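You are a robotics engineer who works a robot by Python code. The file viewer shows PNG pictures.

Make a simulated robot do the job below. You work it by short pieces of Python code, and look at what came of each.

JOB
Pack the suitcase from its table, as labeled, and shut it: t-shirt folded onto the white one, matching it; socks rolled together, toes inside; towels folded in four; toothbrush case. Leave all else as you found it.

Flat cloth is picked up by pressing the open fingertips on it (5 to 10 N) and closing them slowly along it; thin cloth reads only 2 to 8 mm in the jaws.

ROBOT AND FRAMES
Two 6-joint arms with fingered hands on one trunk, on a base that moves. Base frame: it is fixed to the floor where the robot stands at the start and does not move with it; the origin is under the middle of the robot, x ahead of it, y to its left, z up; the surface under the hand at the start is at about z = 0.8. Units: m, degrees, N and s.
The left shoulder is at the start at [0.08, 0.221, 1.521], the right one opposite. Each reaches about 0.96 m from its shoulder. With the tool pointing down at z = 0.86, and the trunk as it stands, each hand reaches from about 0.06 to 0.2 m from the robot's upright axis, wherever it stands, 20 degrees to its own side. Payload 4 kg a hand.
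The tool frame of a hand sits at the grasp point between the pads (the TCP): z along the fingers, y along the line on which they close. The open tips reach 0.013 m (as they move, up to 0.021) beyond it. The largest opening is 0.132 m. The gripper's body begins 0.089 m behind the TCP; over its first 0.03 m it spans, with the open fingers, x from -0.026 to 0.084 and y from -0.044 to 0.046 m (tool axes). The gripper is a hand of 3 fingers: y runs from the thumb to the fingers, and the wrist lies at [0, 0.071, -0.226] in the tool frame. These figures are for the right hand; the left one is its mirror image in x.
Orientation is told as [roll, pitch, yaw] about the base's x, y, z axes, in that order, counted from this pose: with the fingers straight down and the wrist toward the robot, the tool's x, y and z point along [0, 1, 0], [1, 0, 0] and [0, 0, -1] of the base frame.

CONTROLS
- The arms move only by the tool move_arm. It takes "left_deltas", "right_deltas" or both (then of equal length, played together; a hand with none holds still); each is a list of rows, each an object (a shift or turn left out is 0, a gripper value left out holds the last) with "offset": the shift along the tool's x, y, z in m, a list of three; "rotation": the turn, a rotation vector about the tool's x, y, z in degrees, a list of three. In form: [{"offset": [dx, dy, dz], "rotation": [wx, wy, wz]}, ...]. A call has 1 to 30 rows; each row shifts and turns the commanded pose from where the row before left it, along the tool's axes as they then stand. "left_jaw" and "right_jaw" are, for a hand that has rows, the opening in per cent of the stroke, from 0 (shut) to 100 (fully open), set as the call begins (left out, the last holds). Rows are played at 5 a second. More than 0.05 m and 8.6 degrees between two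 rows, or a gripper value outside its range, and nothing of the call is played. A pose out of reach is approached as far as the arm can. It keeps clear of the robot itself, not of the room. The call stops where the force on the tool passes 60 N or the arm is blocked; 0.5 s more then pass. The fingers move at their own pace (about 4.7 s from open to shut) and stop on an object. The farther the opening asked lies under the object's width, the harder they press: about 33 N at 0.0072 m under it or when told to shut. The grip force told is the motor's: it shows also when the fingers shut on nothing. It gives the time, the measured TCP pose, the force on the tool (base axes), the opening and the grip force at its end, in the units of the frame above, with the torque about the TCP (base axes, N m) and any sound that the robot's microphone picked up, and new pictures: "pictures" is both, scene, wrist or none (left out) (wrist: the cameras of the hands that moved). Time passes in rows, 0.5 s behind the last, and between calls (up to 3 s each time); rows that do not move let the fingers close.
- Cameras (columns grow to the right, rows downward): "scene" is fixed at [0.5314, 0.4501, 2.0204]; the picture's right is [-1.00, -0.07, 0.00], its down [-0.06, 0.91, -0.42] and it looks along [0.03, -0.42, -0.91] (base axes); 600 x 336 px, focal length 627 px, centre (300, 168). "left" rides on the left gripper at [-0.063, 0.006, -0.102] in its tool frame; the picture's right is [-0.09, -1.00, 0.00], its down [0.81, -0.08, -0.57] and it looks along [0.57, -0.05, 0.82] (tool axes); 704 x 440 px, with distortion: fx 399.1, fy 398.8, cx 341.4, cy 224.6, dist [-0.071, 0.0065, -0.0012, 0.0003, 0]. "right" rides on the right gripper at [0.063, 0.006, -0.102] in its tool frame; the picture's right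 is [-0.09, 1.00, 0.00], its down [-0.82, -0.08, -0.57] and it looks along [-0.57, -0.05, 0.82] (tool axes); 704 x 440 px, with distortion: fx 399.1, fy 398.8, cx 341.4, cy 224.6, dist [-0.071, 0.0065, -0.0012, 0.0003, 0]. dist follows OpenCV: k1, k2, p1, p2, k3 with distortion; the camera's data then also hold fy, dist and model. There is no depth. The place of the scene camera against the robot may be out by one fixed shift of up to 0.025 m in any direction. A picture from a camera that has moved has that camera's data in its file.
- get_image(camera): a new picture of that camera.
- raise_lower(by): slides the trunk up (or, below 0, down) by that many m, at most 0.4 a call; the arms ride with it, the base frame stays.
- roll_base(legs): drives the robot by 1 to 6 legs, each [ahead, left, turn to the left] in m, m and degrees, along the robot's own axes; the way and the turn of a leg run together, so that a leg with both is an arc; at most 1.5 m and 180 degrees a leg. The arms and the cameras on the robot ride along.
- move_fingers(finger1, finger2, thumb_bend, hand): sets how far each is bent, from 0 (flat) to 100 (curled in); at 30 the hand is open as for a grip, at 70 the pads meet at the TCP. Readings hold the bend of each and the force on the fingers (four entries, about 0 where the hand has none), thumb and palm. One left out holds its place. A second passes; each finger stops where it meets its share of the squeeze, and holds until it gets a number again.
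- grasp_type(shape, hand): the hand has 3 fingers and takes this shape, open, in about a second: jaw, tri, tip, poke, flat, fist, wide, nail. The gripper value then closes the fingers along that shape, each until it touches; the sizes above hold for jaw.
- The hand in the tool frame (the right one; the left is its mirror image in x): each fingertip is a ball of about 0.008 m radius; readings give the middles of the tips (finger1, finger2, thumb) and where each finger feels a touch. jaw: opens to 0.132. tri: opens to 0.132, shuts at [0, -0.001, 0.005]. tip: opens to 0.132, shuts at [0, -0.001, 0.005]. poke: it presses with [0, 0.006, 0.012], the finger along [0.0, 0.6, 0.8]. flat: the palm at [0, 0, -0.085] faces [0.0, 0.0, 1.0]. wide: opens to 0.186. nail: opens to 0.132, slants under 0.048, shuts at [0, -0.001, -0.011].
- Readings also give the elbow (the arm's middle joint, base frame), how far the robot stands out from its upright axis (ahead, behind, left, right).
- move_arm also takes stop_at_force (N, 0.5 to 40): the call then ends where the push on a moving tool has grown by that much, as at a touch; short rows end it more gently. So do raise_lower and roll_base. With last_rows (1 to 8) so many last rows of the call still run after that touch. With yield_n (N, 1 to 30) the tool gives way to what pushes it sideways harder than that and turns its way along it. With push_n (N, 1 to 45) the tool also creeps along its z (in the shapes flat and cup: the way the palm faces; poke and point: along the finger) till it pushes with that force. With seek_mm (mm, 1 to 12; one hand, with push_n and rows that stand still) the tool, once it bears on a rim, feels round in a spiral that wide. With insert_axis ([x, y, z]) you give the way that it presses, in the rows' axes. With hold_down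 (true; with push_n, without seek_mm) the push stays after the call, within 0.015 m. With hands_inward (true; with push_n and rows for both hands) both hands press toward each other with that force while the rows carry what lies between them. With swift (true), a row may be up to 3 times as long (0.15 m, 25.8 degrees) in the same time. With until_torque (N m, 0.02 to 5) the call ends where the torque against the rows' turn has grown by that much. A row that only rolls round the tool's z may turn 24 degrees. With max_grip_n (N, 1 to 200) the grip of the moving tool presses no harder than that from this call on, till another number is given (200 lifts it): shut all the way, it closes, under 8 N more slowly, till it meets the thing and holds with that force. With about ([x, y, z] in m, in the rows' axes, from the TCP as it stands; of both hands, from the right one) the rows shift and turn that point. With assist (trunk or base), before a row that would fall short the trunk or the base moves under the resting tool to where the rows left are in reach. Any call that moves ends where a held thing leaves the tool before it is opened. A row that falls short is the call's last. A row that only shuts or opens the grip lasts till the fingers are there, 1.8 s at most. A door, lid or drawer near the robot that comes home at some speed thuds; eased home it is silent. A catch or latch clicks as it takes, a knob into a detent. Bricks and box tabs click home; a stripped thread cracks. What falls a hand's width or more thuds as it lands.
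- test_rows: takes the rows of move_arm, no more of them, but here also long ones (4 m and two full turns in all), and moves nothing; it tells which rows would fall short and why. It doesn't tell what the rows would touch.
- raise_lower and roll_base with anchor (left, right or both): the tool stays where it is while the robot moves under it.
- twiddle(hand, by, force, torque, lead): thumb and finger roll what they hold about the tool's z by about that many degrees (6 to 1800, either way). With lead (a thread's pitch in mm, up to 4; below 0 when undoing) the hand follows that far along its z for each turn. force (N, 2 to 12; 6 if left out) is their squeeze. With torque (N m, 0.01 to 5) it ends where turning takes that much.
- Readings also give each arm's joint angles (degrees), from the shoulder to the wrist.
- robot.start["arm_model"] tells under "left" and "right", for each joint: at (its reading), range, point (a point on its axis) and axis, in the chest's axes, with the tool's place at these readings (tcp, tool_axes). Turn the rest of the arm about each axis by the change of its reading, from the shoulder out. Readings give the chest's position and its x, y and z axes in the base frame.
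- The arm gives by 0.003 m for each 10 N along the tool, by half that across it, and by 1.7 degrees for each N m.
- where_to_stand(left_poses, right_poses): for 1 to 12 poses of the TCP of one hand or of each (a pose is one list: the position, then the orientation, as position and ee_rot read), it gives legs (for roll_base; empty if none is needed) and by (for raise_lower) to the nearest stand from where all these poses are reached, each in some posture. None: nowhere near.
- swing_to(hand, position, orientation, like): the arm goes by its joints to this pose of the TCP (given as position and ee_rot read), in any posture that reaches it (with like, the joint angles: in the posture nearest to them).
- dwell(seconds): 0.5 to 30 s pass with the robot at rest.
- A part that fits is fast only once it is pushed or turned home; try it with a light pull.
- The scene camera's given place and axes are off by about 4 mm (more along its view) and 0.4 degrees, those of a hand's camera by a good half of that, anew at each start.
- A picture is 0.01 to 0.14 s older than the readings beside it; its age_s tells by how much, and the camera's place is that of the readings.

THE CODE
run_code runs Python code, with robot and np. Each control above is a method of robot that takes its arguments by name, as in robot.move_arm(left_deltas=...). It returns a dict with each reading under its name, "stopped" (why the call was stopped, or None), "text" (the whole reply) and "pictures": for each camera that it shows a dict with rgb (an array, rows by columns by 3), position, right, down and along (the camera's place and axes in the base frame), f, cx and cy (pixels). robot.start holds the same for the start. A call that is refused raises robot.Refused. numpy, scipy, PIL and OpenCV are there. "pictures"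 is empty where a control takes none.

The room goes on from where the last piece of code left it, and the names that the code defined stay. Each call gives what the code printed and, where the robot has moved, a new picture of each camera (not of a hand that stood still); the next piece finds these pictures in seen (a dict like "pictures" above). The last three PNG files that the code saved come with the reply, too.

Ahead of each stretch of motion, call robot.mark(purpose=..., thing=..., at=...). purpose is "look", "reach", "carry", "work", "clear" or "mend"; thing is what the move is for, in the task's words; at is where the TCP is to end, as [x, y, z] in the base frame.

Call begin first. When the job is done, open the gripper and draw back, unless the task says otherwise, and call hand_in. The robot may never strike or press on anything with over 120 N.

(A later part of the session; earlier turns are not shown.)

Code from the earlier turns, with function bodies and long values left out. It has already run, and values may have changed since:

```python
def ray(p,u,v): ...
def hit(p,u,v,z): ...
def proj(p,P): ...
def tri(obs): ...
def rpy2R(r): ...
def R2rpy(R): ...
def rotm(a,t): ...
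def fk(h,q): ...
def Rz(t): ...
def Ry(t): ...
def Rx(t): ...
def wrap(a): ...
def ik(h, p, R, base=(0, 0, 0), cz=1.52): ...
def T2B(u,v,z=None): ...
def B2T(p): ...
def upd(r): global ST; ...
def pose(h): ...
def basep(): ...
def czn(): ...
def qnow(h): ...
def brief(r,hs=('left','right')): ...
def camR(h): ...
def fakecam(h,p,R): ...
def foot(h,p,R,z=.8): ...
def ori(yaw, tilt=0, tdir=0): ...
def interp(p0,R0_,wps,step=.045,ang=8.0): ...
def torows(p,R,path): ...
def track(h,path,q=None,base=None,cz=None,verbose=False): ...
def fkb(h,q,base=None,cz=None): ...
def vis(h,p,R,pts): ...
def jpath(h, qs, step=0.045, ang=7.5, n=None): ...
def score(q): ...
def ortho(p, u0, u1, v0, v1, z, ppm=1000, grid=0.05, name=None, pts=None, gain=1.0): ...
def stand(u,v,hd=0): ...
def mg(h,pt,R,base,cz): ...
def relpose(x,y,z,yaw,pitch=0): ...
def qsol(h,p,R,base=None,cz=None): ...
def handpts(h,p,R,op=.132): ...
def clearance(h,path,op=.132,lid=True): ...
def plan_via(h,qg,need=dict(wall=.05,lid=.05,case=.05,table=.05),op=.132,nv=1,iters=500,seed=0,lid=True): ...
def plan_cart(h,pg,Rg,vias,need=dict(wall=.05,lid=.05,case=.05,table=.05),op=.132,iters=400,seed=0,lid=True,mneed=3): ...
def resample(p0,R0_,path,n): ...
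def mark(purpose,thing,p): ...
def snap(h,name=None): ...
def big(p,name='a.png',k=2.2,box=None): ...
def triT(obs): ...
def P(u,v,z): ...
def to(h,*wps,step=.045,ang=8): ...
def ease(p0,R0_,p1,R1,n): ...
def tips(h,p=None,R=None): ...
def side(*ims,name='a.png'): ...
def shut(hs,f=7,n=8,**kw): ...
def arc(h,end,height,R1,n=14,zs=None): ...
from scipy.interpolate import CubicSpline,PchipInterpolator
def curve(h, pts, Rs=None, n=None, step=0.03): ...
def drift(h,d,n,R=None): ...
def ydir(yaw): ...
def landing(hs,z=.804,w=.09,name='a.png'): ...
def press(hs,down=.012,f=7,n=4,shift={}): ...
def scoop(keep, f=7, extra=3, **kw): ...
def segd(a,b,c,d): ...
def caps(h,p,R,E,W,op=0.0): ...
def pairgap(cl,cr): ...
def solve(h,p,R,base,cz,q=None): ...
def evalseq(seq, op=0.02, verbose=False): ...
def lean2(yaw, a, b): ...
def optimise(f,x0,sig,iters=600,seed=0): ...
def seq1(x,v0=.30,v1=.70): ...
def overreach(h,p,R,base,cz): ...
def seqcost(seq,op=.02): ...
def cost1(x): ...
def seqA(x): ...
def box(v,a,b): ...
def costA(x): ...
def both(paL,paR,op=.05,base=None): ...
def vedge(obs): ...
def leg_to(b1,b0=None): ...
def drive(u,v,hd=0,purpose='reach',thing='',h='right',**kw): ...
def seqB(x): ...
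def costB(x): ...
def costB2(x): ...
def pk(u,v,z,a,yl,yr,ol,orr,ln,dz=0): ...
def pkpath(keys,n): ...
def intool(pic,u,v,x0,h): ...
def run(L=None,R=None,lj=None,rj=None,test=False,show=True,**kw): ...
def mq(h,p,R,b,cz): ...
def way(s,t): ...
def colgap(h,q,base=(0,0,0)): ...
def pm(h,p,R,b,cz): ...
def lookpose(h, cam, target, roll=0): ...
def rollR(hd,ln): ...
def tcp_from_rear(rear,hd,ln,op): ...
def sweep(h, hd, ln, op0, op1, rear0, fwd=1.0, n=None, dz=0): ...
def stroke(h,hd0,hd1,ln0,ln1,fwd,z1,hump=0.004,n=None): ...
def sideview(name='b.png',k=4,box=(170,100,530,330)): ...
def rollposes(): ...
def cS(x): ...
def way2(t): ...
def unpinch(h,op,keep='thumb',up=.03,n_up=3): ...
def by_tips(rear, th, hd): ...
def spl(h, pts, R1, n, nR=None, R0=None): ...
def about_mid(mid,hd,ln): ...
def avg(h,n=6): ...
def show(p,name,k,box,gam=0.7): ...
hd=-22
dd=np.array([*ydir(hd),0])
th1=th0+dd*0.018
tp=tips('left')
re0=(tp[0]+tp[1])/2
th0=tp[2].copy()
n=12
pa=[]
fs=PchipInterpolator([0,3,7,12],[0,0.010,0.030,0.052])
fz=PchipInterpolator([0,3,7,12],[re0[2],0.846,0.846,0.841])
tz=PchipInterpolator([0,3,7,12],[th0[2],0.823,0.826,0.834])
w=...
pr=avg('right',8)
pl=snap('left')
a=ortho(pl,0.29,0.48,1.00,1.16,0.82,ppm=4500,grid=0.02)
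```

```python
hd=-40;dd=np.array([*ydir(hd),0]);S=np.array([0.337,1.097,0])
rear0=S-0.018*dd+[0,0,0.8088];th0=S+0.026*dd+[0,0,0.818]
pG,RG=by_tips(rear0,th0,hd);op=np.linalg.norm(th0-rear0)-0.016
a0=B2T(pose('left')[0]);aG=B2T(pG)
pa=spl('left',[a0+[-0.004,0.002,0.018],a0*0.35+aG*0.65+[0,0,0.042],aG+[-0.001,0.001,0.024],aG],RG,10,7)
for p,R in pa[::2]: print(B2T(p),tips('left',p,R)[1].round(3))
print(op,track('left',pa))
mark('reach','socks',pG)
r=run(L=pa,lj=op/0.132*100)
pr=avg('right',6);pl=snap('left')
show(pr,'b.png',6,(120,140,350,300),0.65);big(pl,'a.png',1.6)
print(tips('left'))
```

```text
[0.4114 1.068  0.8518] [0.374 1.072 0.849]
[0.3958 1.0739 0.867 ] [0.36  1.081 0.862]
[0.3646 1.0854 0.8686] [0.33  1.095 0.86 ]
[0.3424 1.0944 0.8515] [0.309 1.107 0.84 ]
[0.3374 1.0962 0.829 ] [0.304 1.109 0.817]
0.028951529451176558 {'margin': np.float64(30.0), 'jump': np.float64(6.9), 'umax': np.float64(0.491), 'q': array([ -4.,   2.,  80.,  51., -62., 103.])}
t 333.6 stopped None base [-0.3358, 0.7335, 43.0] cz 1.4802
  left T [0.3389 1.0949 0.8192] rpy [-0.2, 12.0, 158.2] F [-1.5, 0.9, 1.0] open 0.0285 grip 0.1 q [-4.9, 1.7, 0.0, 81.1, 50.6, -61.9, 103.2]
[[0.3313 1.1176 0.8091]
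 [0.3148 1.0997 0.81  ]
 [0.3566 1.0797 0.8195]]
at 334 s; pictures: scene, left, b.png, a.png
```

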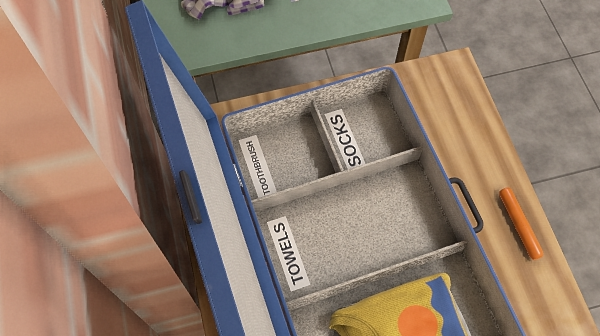

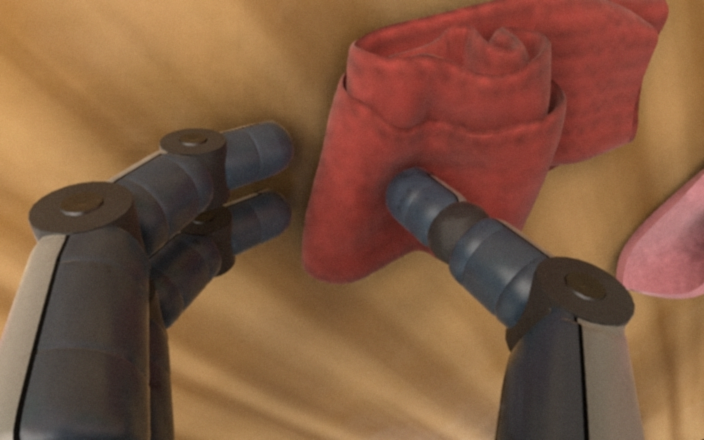

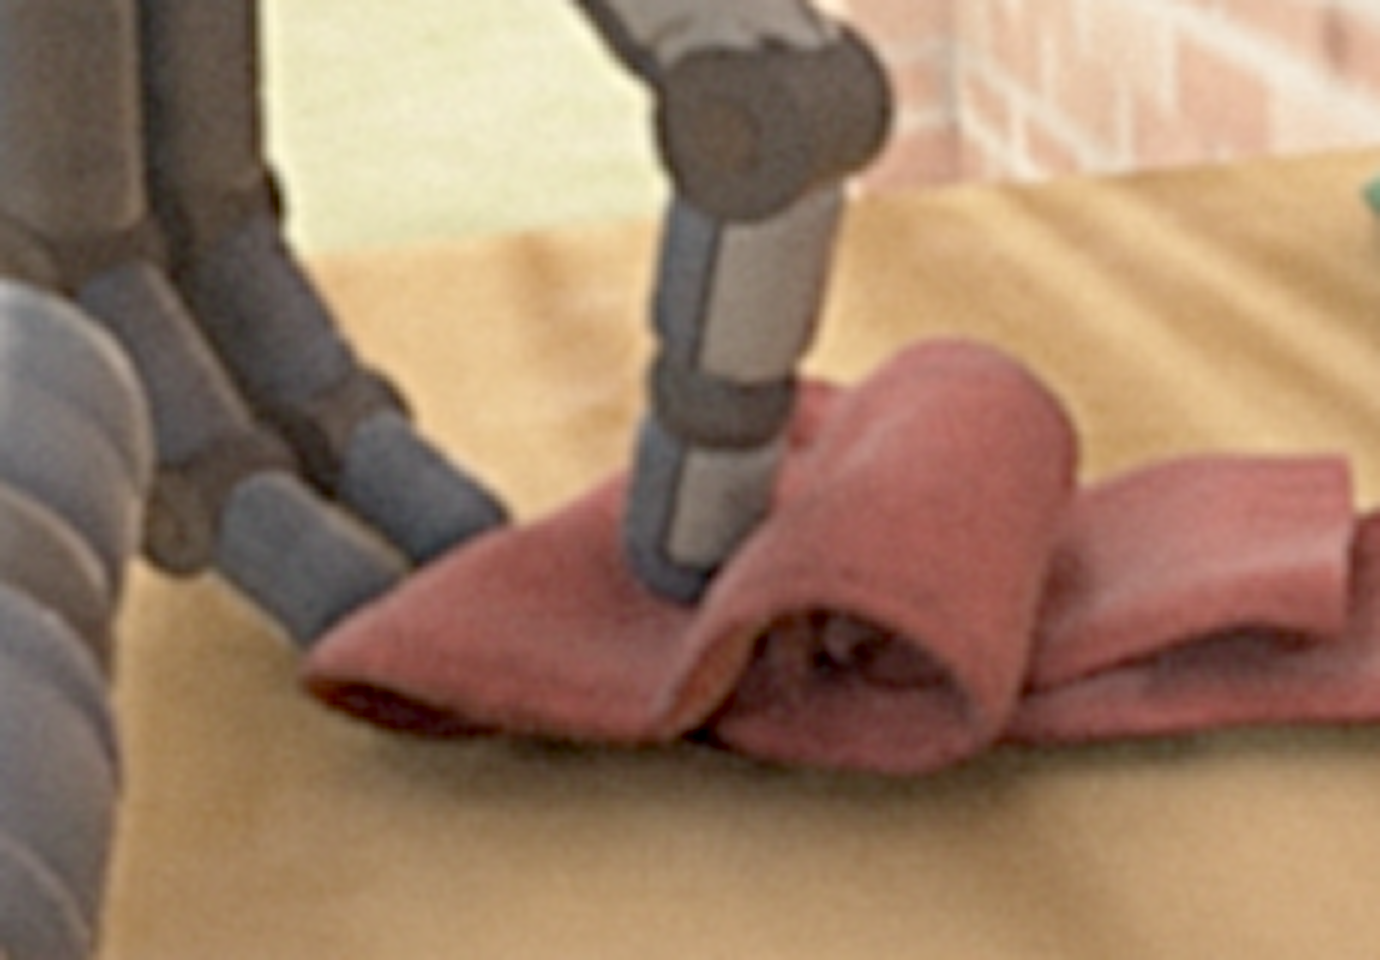

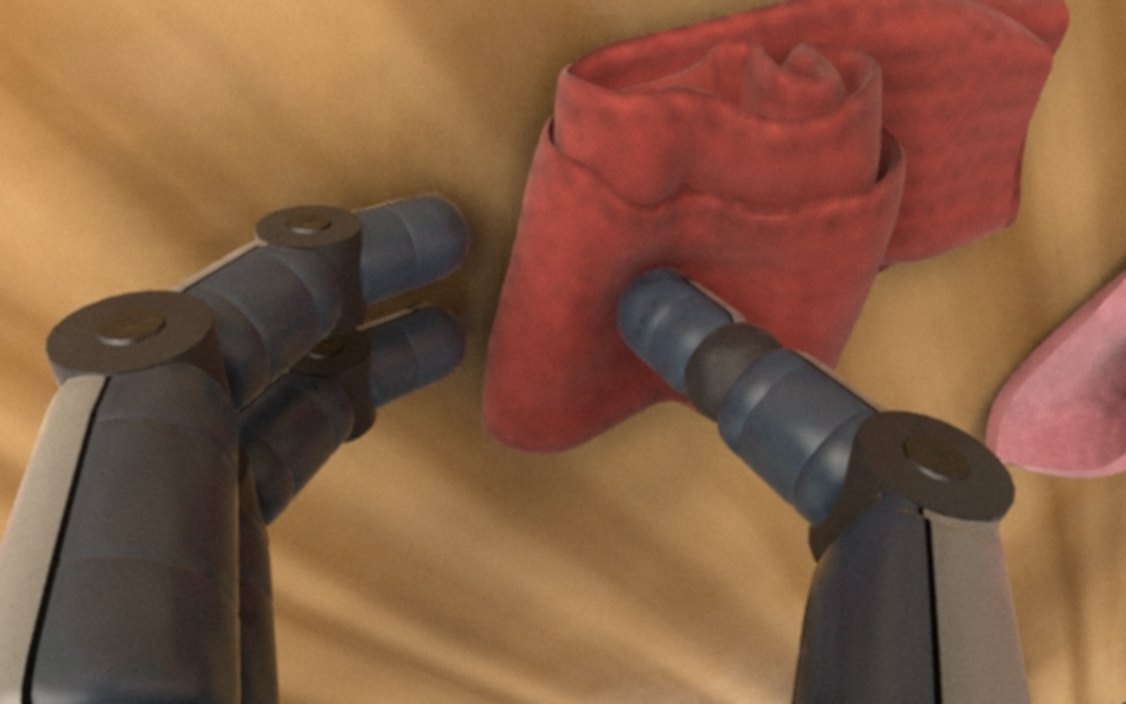

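```python
n=6;pa=[]
th1=th0+[0,0,-0.0015]
rear1=th1-dd*0.0155;rear1[2]=0.8092
for i in range(1,n+1):
    t=i/n;pa.append(by_tips(rear0+(rear1-rear0)*t,th0+(th1-th0)*t,hd))
pa+=[pa[-1]]*2
mark('work','socks',pa[-1][0])
r=run(L=pa,lj=0)
print(r['left_fingertips'])
a0=B2T(pose('left')[0])
aM=np.array([0.335,1.092,0.866]);RM=rollR(-30,-12)
pa=spl('left',[a0+[-0.002,0.001,0.024],aM],RM,8,8)
mark('work','socks',pa[-1][0])
r=run(L=pa)
print(r['left_fingertips'])
pr=avg('right',6);pl=snap('left')
show(pr,'b.png',6,(130,130,360,300),0.65);big(pl,'a.png',1.6)
print(tips('left'))
```

```text
t 336.3 stopped None base [-0.3358, 0.7335, 43.0] cz 1.4801
  left T [0.3489 1.0858 0.8169] rpy [0.3, 25.3, 158.6] F [-0.3, 0.7, 2.0] open 0.0 grip 20.0 q [-0.7, 1.2, 0.0, 75.7, 68.9, -61.3, 88.3]
[[-0.012, 0.0045, 0.0069], [0.0122, 0.0036, 0.0051], [-0.0002, -0.0123, 0.0036]]
t 338.6 stopped None base [-0.3358, 0.7335, 43.0] cz 1.4801
  left T [0.3358 1.0923 0.8658] rpy [-0.1, -12.3, 168.1] F [-0.9, 0.6, -0.7] open 0.0 grip 20.2 q [-16.3, 7.9, 0.0, 86.5, 17.7, -72.8, 139.0]
[[-0.012, 0.0045, 0.0069], [0.0118, 0.0034, 0.0057], [0.0003, -0.0126, 0.0032]]
[[0.3367 1.1056 0.86  ]
 [0.3259 1.0844 0.8609]
 [0.3457 1.0862 0.86  ]]
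at 339 s; pictures: scene, left, b.png, a.png
```

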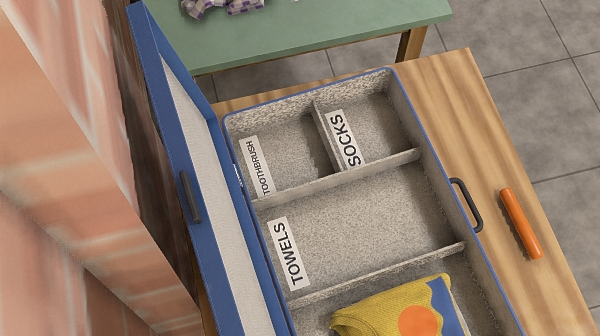

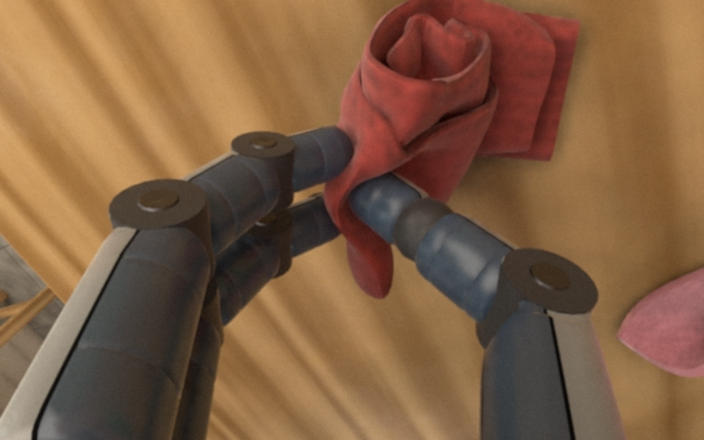

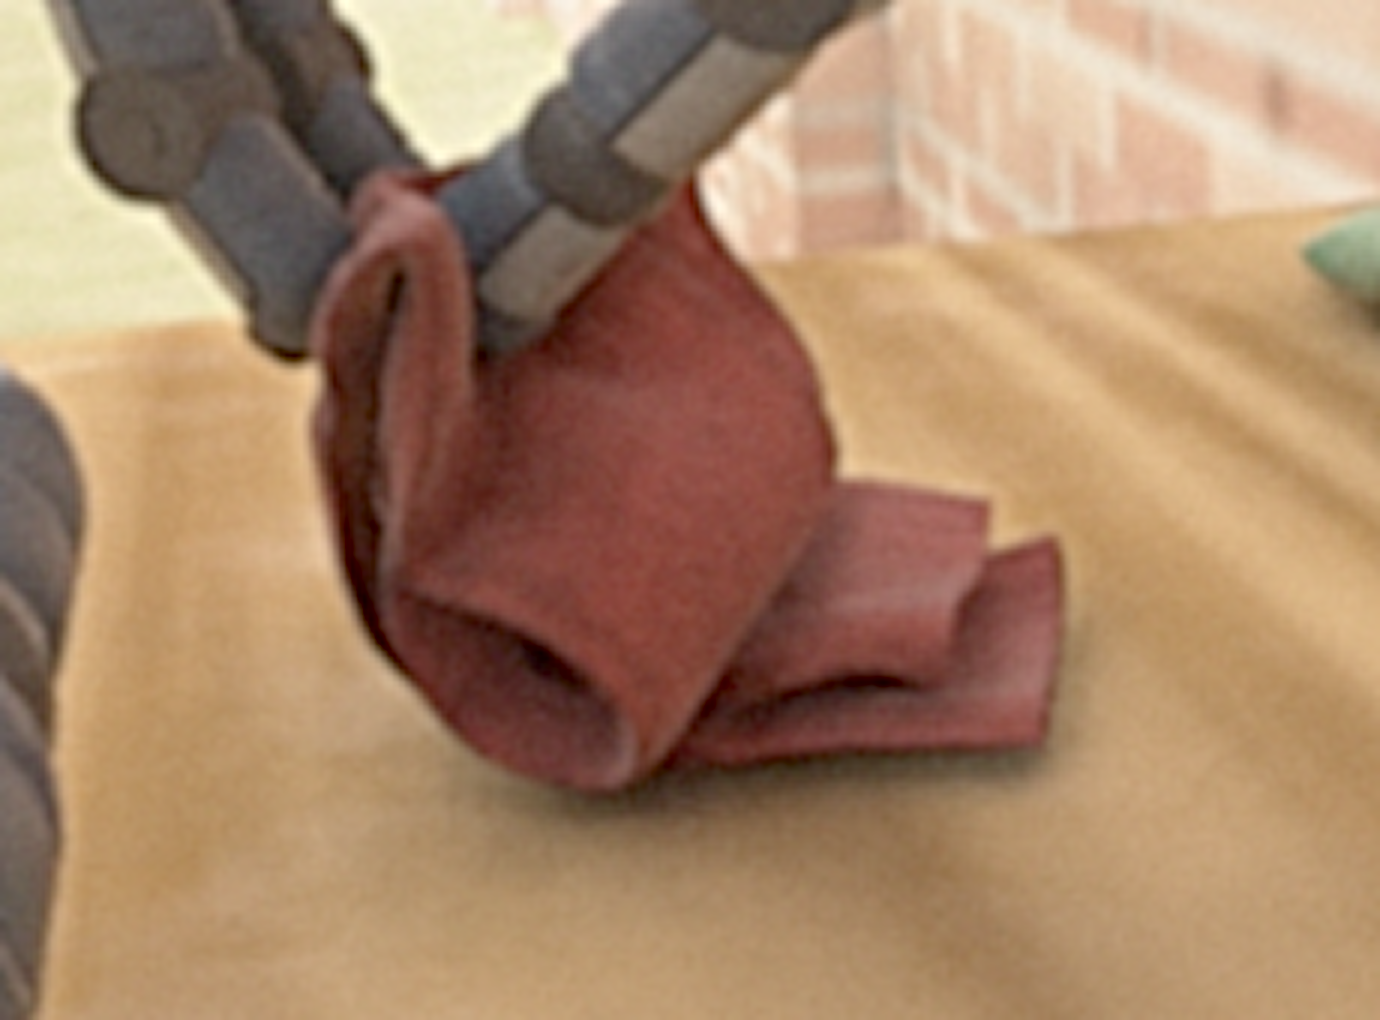

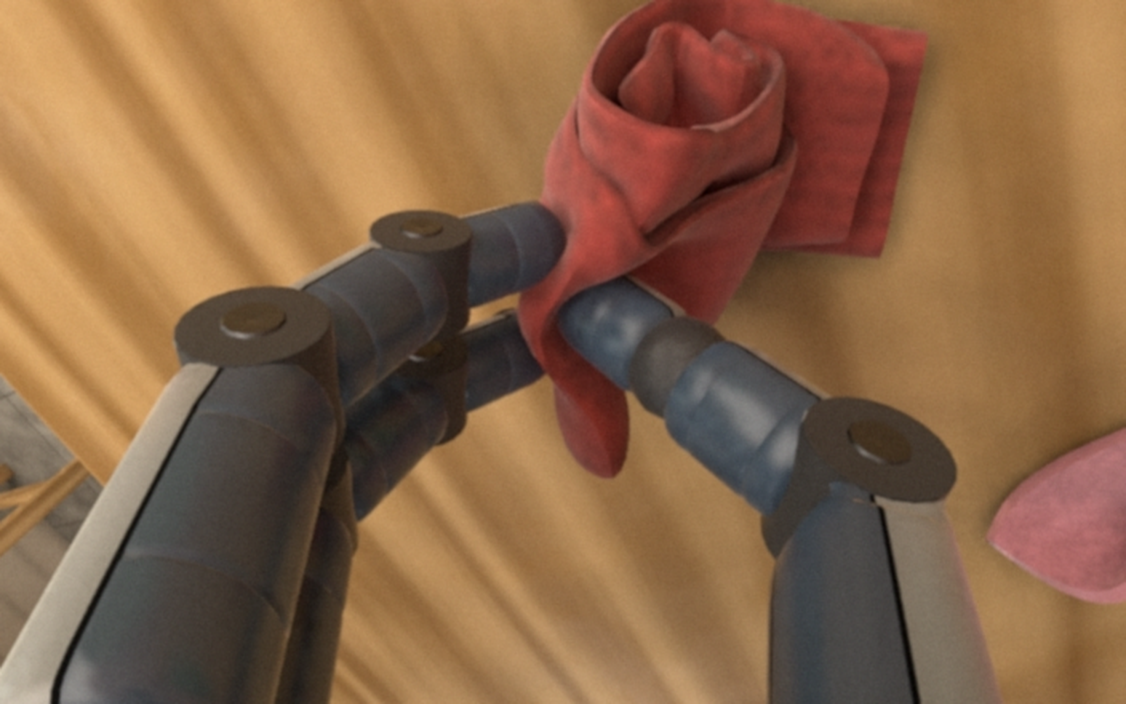

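```python
mark('work','socks',pose('left')[0])
r=upd(robot.raise_lower(by=-0.09,anchor='both'));brief(r)
aE=np.array([0.385,1.075,0.866]);RE=rollR(-20,-32)
pa=spl('left',[(0.358,1.084,0.873),aE],RE,6,6)
print(track('left',pa))
mark('work','socks',pa[-1][0])
r=run(L=pa)
pr=avg('right',6);pl=snap('left')
show(pr,'b.png',6,(160,130,390,300),0.65);big(pl,'a.png',1.6)
print(tips('left'))
```

```text
t 341.0 stopped None base [-0.3358, 0.7335, 43.0] cz 1.3922
  left T [0.3356 1.0924 0.8657] rpy [-0.1, -12.3, 168.0] F [0.0, 0.7, -1.1] open 0.0 grip 19.8 q [-16.3, 9.1, 0.0, 99.6, 16.9, -86.6, 143.3]
  right T [0.3728 0.9162 0.8913] rpy [102.8, -5.1, -4.8] F [0.0, -1.1, -1.5] open 0.1318 grip 0.1 q [15.2, -8.3, 0.0, 75.6, 92.7, -100.3, -34.3]
{'margin': np.float64(13.7), 'jump': np.float64(6.6), 'umax': np.float64(0.501), 'q': array([-23.,  28.,  71.,   3., -92., 158.])}
t 342.8 stopped None base [-0.3358, 0.7335, 43.0] cz 1.3921
  left T [0.3853 1.0744 0.8656] rpy [-0.1, -32.1, 178.3] F [-0.3, 0.5, 0.2] open 0.0 grip 20.1 q [-23.2, 27.7, 0.0, 71.5, 2.9, -91.7, 158.5]
[[0.3826 1.0887 0.8631]
 [0.3757 1.0654 0.8626]
 [0.3921 1.0722 0.858 ]]
at 345 s; pictures: scene, left, b.png, a.png
```

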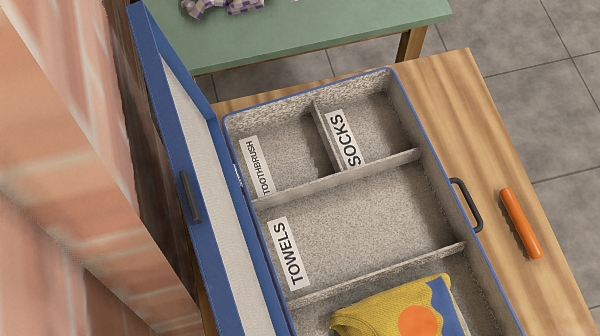

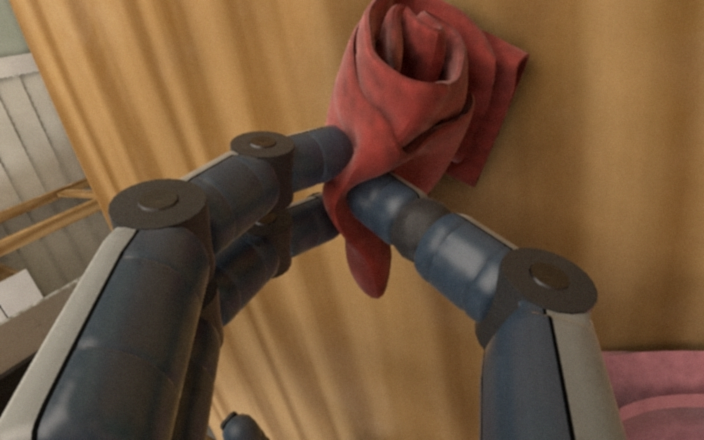

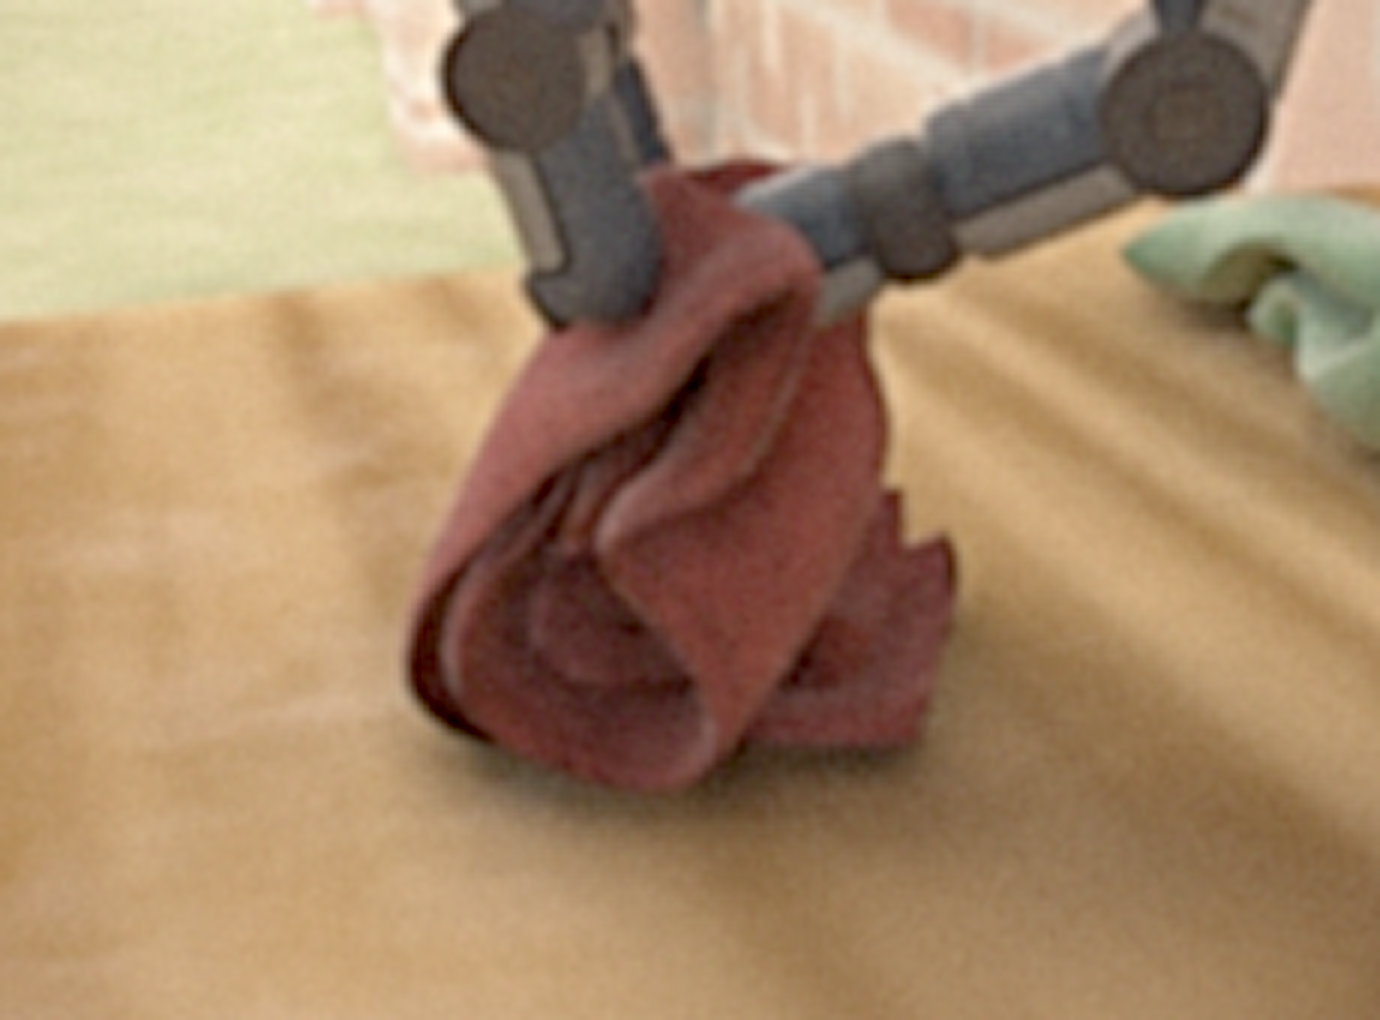

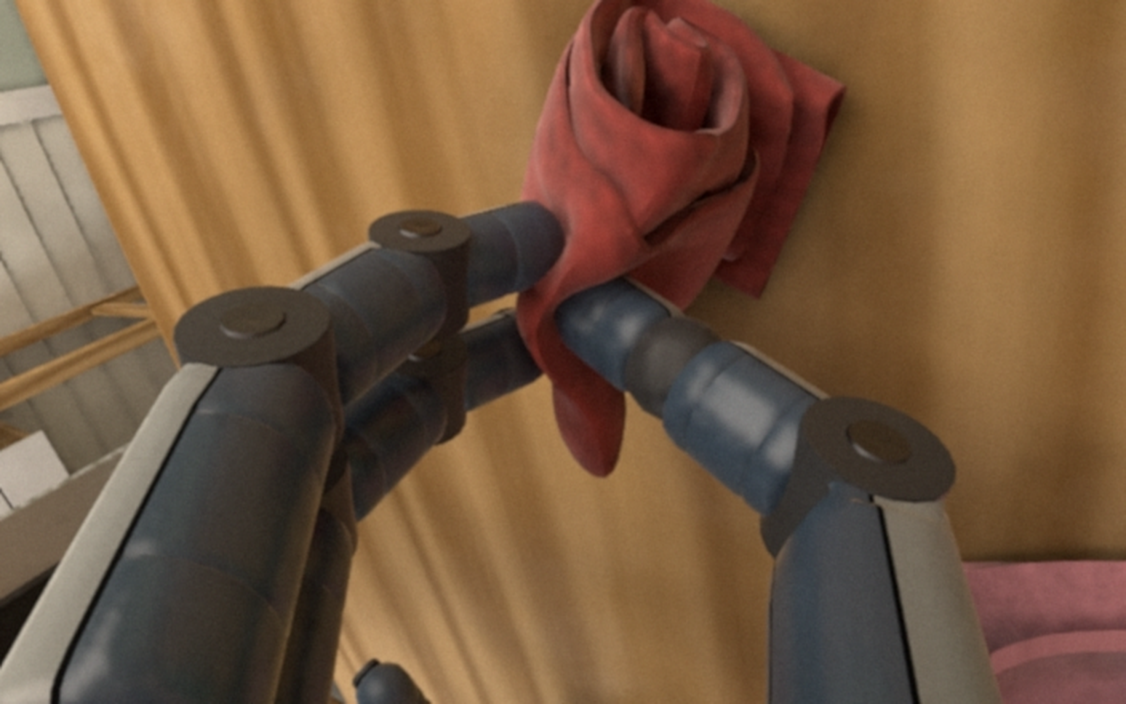

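```python
aE=np.array([0.430,1.059,0.836]);RE=rollR(-15,-36)
pa=spl('left',[(0.411,1.066,0.856),aE],RE,6,6)
print(track('left',pa))
if track('left',pa)['margin']>3:
    mark('work','socks',pa[-1][0])
    r=run(L=pa)
    pr=avg('right',6);pl=snap('left')
    show(pr,'b.png',6,(200,130,430,300),0.65);big(pl,'a.png',1.6)
    print(tips('left'))
```

```text
{'margin': np.float64(7.6), 'jump': np.float64(6.6), 'umax': np.float64(0.563), 'q': array([-24.,  42.,  41.,   1., -79., 164.])}
t 347.7 stopped None base [-0.3358, 0.7335, 43.0] cz 1.3921
  left T [0.4298 1.0586 0.8368] rpy [0.3, -35.6, -177.0] F [0.8, 0.4, -0.4] open 0.0 grip 20.1 q [-24.6, 41.1, 0.0, 43.2, 1.4, -80.0, 164.4]
[[0.4259 1.0726 0.8347]
 [0.4194 1.0497 0.8347]
 [0.4364 1.057  0.8288]]
at 348 s; pictures: scene, left, b.png, a.png
```

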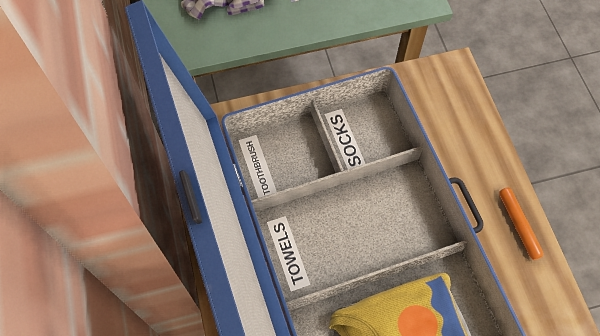

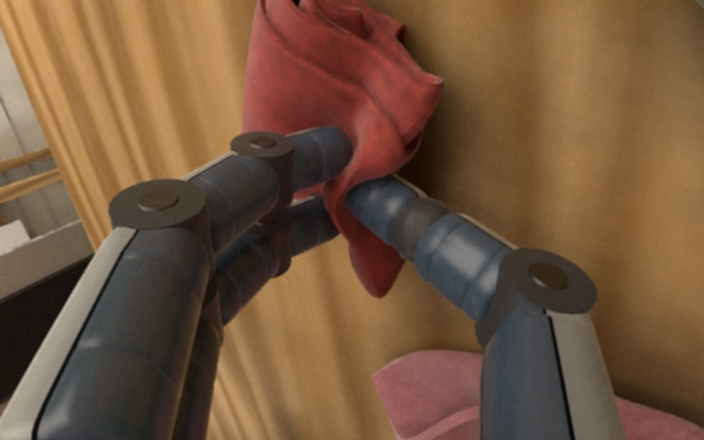

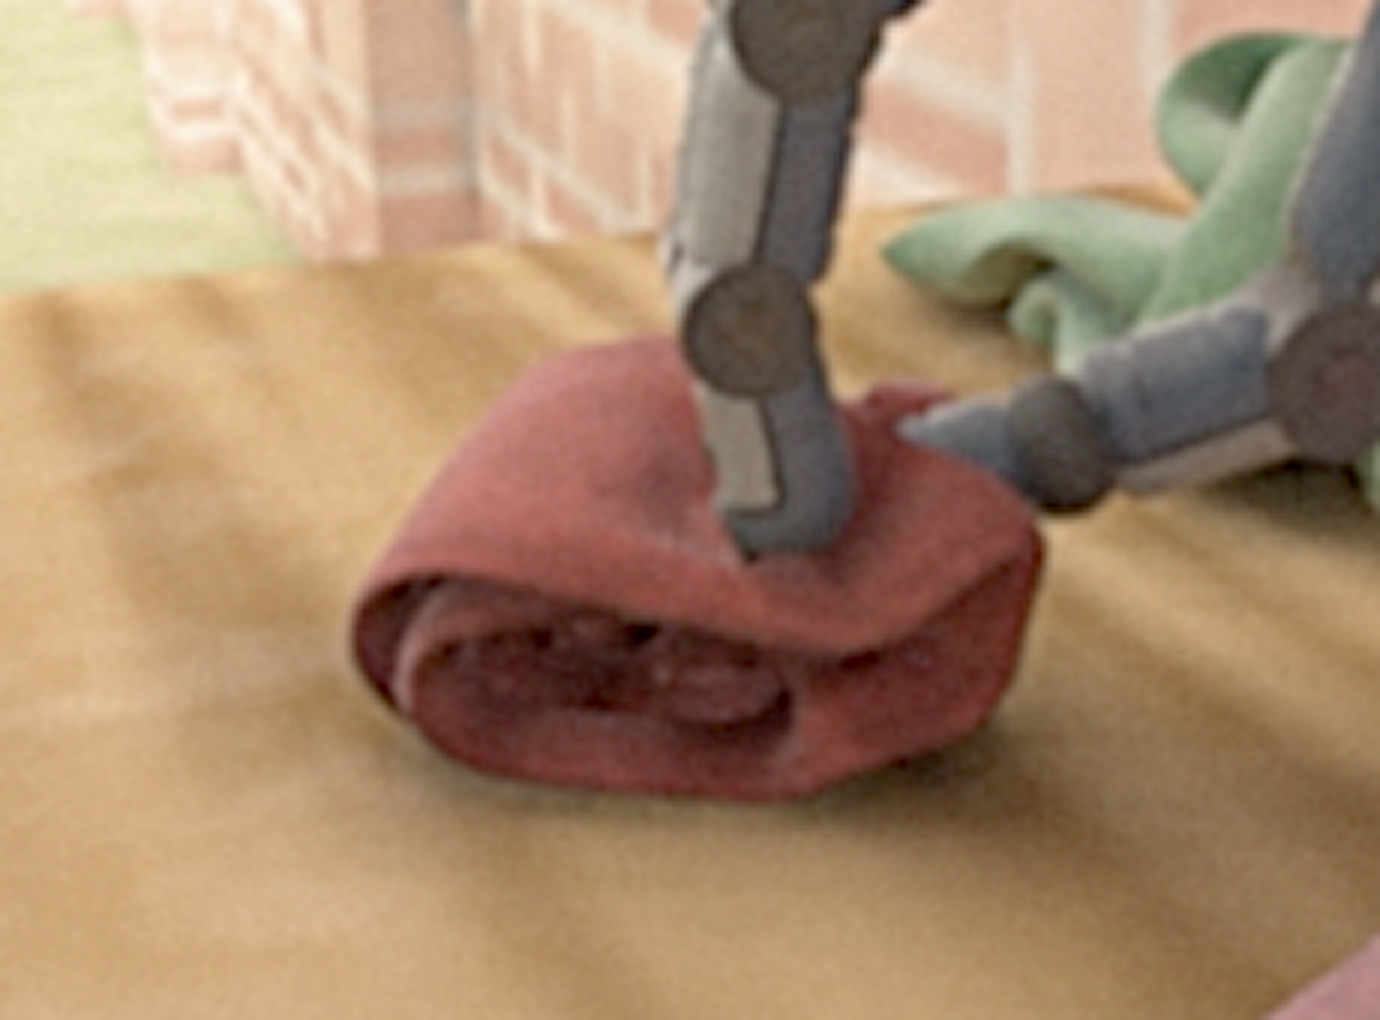

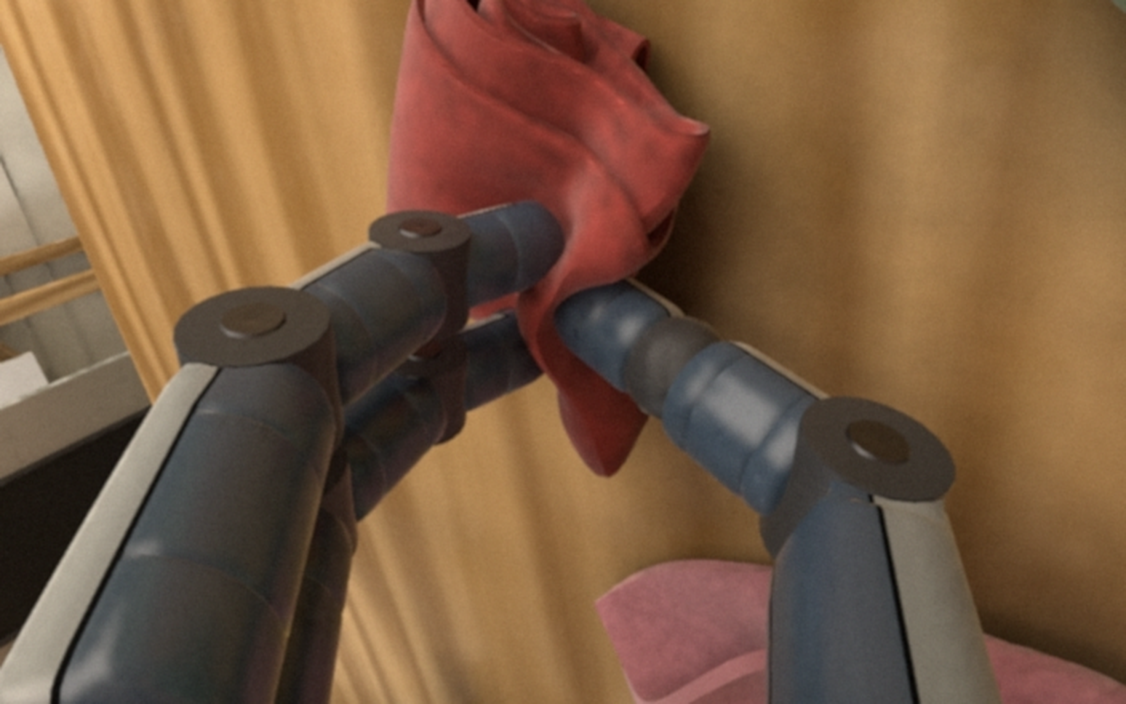

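```python
hd=-15;dd=np.array([*ydir(hd),0])
tp=tips('left');re0=(tp[0]+tp[1])/2;th0=tp[2].copy()
n=17;pa=[]
fs=PchipInterpolator([0,4,7,11,17],[0,0.001,0.0,-0.020,-0.055]);fz=PchipInterpolator([0,4,7,11,17],[re0[2],0.838,0.847,0.860,0.862])
tz=PchipInterpolator([0,4,7,11,17],[th0[2]-0.004,0.822,0.830,0.848,0.862])
for i in range(1,n+1):
    w=min(0.017+0.0054*i,0.108);re=re0+dd*float(fs(i));re[2]=float(fz(i));dz=float(tz(i))-re[2]
    th=re+dd*np.sqrt(w*w-dz*dz)+[0,0,dz];pa.append(by_tips(re,th,hd))
    if i%2: print(re.round(3),th.round(3),np.degrees(np.arcsin(dz/w)).round())
print(track('left',pa))
mark('clear','socks',pa[-1][0])
r=run(L=pa,lj=0.092/0.132*100)
pr=avg('right',6);pl=snap('left')
show(pr,'b.png',6,(200,130,430,300),0.65);big(pl,'a.png',1.6)
print(tips('left'))
```

```text
[0.423 1.061 0.835] [0.441 1.056 0.823] -32.0
[0.424 1.061 0.837] [0.452 1.053 0.822] -26.0
[0.423 1.061 0.84 ] [0.463 1.05  0.823] -23.0
[0.423 1.061 0.847] [0.473 1.048 0.83 ] -18.0
[0.415 1.063 0.855] [0.477 1.047 0.839] -14.0
[0.403 1.066 0.86 ] [0.476 1.047 0.848] -9.0
[0.393 1.069 0.861] [0.477 1.047 0.854] -5.0
[0.381 1.072 0.862] [0.476 1.047 0.859] -2.0
[0.369 1.075 0.862] [0.474 1.047 0.862] -0.0
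{'margin': np.float64(8.0), 'jump': np.float64(4.7), 'umax': np.float64(0.551), 'q': array([-19.,  14.,  92.,  14., -68., 159.])}
t 351.6 stopped None base [-0.3358, 0.7335, 43.0] cz 1.3921
  left T [0.4213 1.0616 0.867 ] rpy [-0.3, -0.1, -176.9] F [-0.8, 0.2, -1.0] open 0.0911 grip 0.0 q [-19.8, 13.8, 0.0, 92.0, 13.6, -68.1, 158.8]
[[0.3725 1.087  0.8621]
 [0.3662 1.064  0.8623]
 [0.4747 1.0472 0.8631]]
at 352 s; pictures: scene, left, b.png, a.png
```

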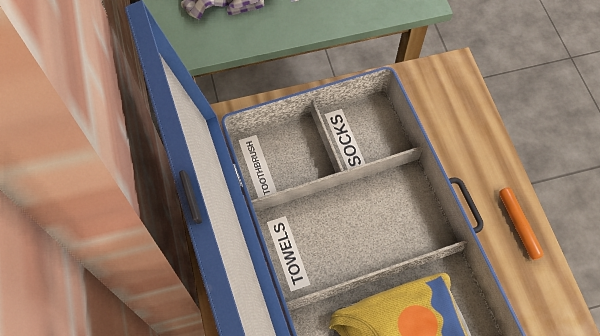

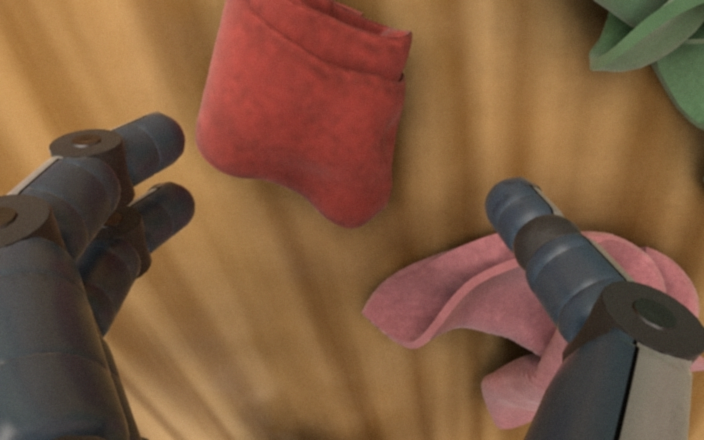

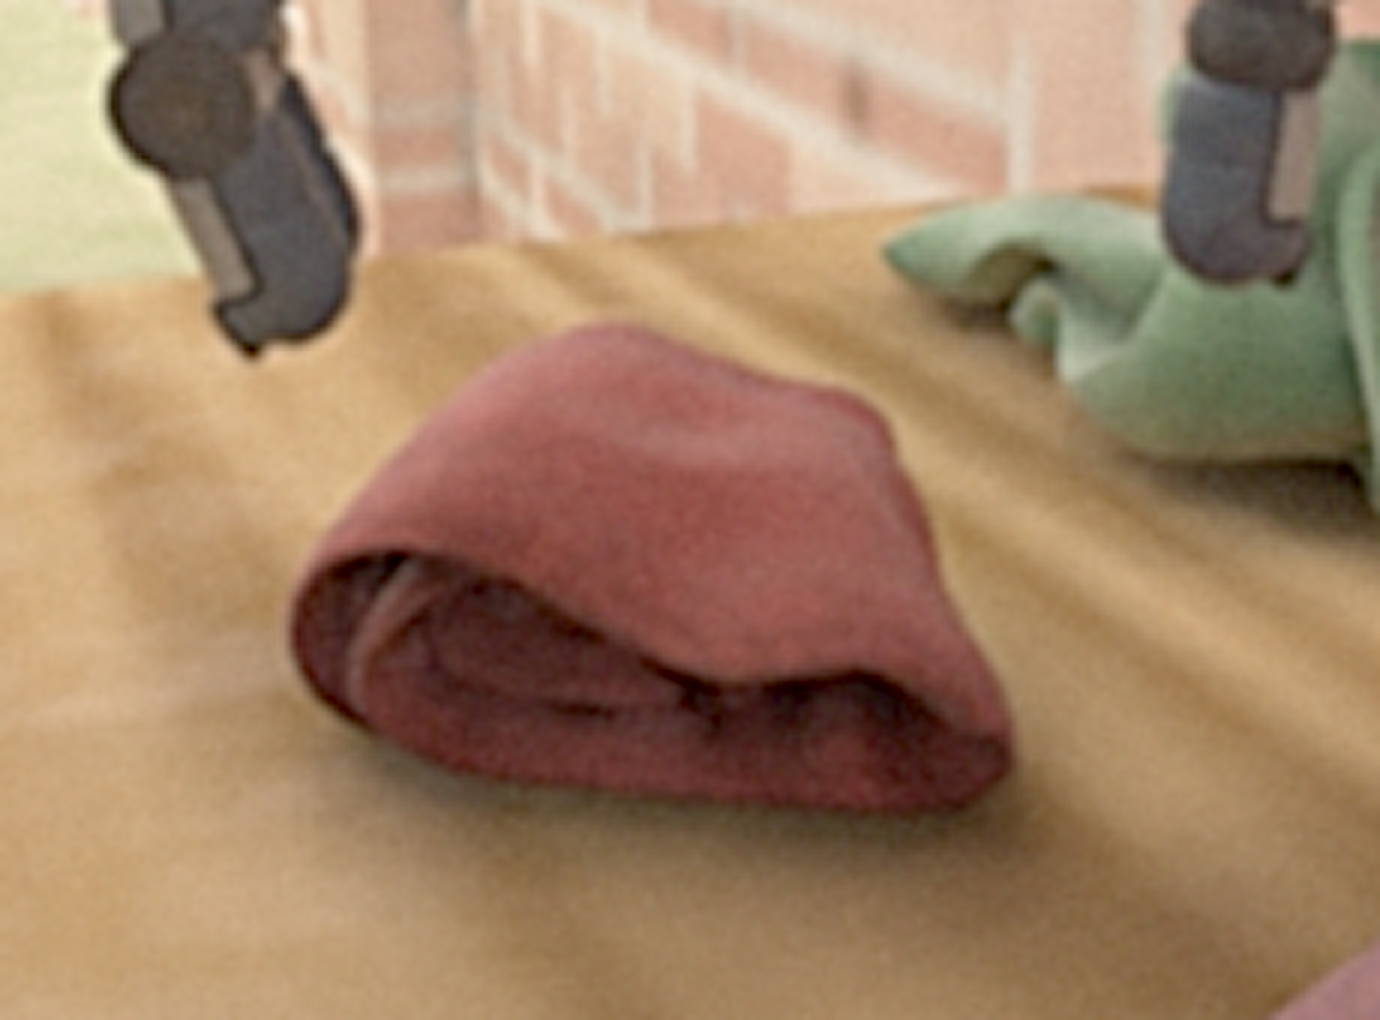

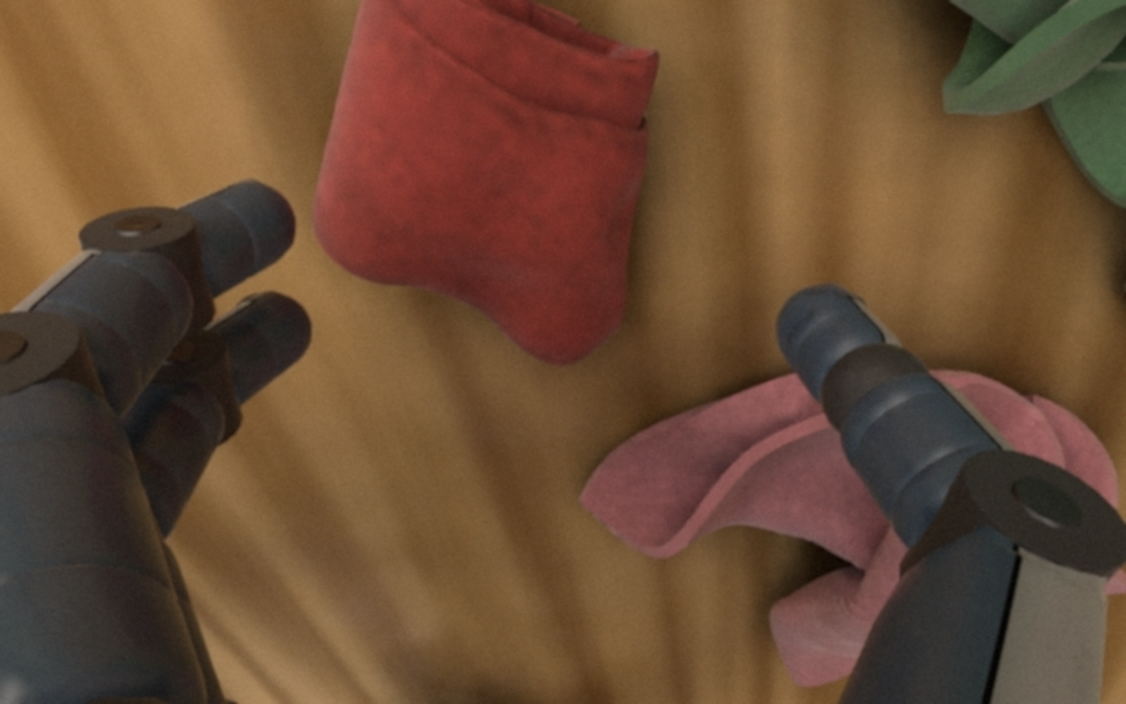

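```python
a=ortho(pl,0.33,0.49,0.99,1.15,0.818,ppm=4500,grid=0.02);a.save('a.png')
ps=snap('scene')
b=ortho(ps,0.15,0.70,-0.50,0.05,0.806,ppm=1600,grid=0.05);b.save('b.png')
```

```text
at 352 s; pictures: a.png, b.png
```

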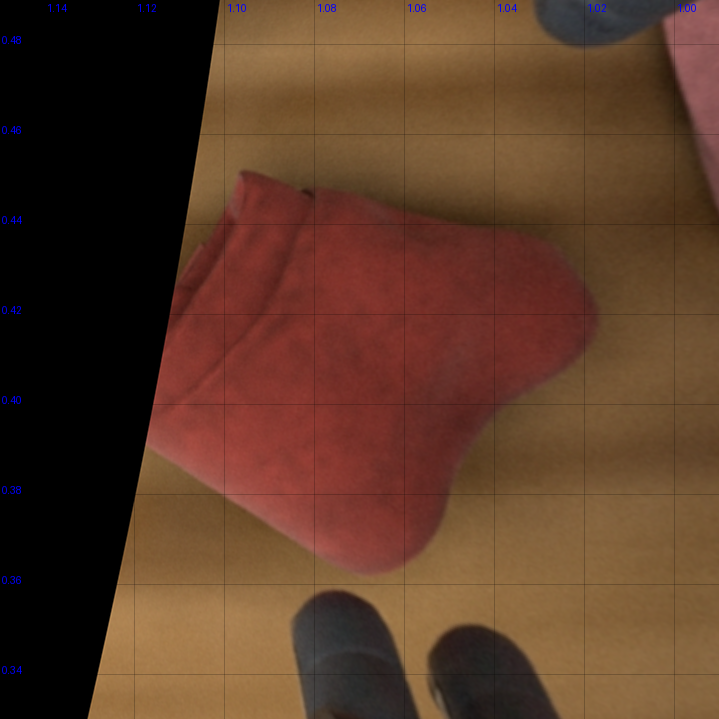

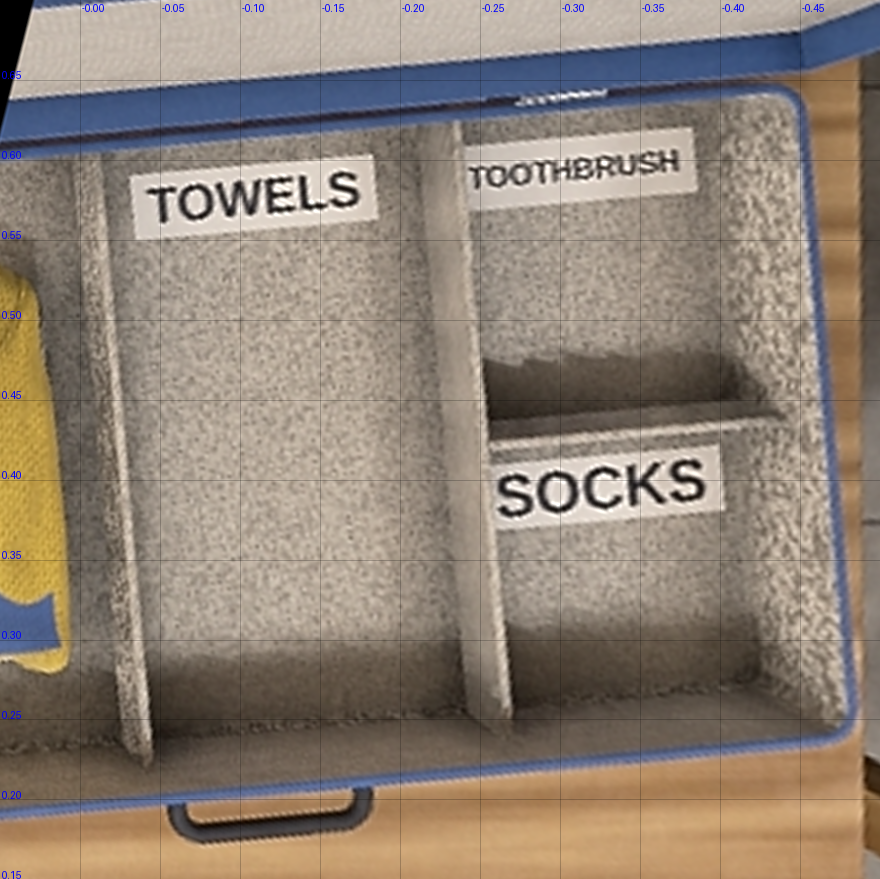

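```python
hd=-24;dd=np.array([*ydir(hd),0])
rear0=np.array([0.3615,1.1005,0.8115]);th0=rear0+dd*0.105;th0[2]=0.8100
pG,RG=by_tips(rear0,th0,hd);op=np.linalg.norm(th0-rear0)-0.016
a0=B2T(pose('left')[0]);aG=B2T(pG)
pa=spl('left',[aG+[0.002,-0.002,0.030],aG],RG,6,4)
mark('reach','socks',pG)
r=run(L=pa,lj=op/0.132*100)
n=13;pa=[]
rear1=rear0+dd*0.008+[0,0,0.001];th1=rear1+dd*0.037;th1[2]=0.8105
for i in range(1,n+1):
    t=i/n;pa.append(by_tips(rear0+(rear1-rear0)*t,th0+(th1-th0)*t,hd))
mark('work','socks',pa[-1][0])
r=run(L=pa,lj=0.022/0.132*100)
pr=avg('right',6);pl=snap('left')
show(pr,'b.png',6,(170,130,400,300),0.65);big(pl,'a.png',1.6)
print(tips('left'))
```

```text
t 353.2 stopped None base [-0.3358, 0.7335, 43.0] cz 1.3921
  left T [0.4091 1.0789 0.8157] rpy [0.3, -0.8, 174.4] F [-0.8, 0.6, -0.5] open 0.0893 grip 0.0 q [-16.3, 12.7, 0.0, 85.0, 22.2, -64.9, 144.0]
t 356.3 stopped None base [-0.3358, 0.7335, 43.0] cz 1.3921
  left T [0.3862 1.0896 0.8166] rpy [-0.1, -3.1, 173.9] F [0.6, 0.5, 0.4] open 0.0167 grip 0.7 q [-15.2, 10.6, 0.0, 88.3, 21.1, -68.4, 143.4]
[[0.3753 1.1075 0.8116]
 [0.3657 1.0856 0.8126]
 [0.4013 1.0829 0.8118]]
at 357 s; pictures: scene, left, b.png, a.png
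```

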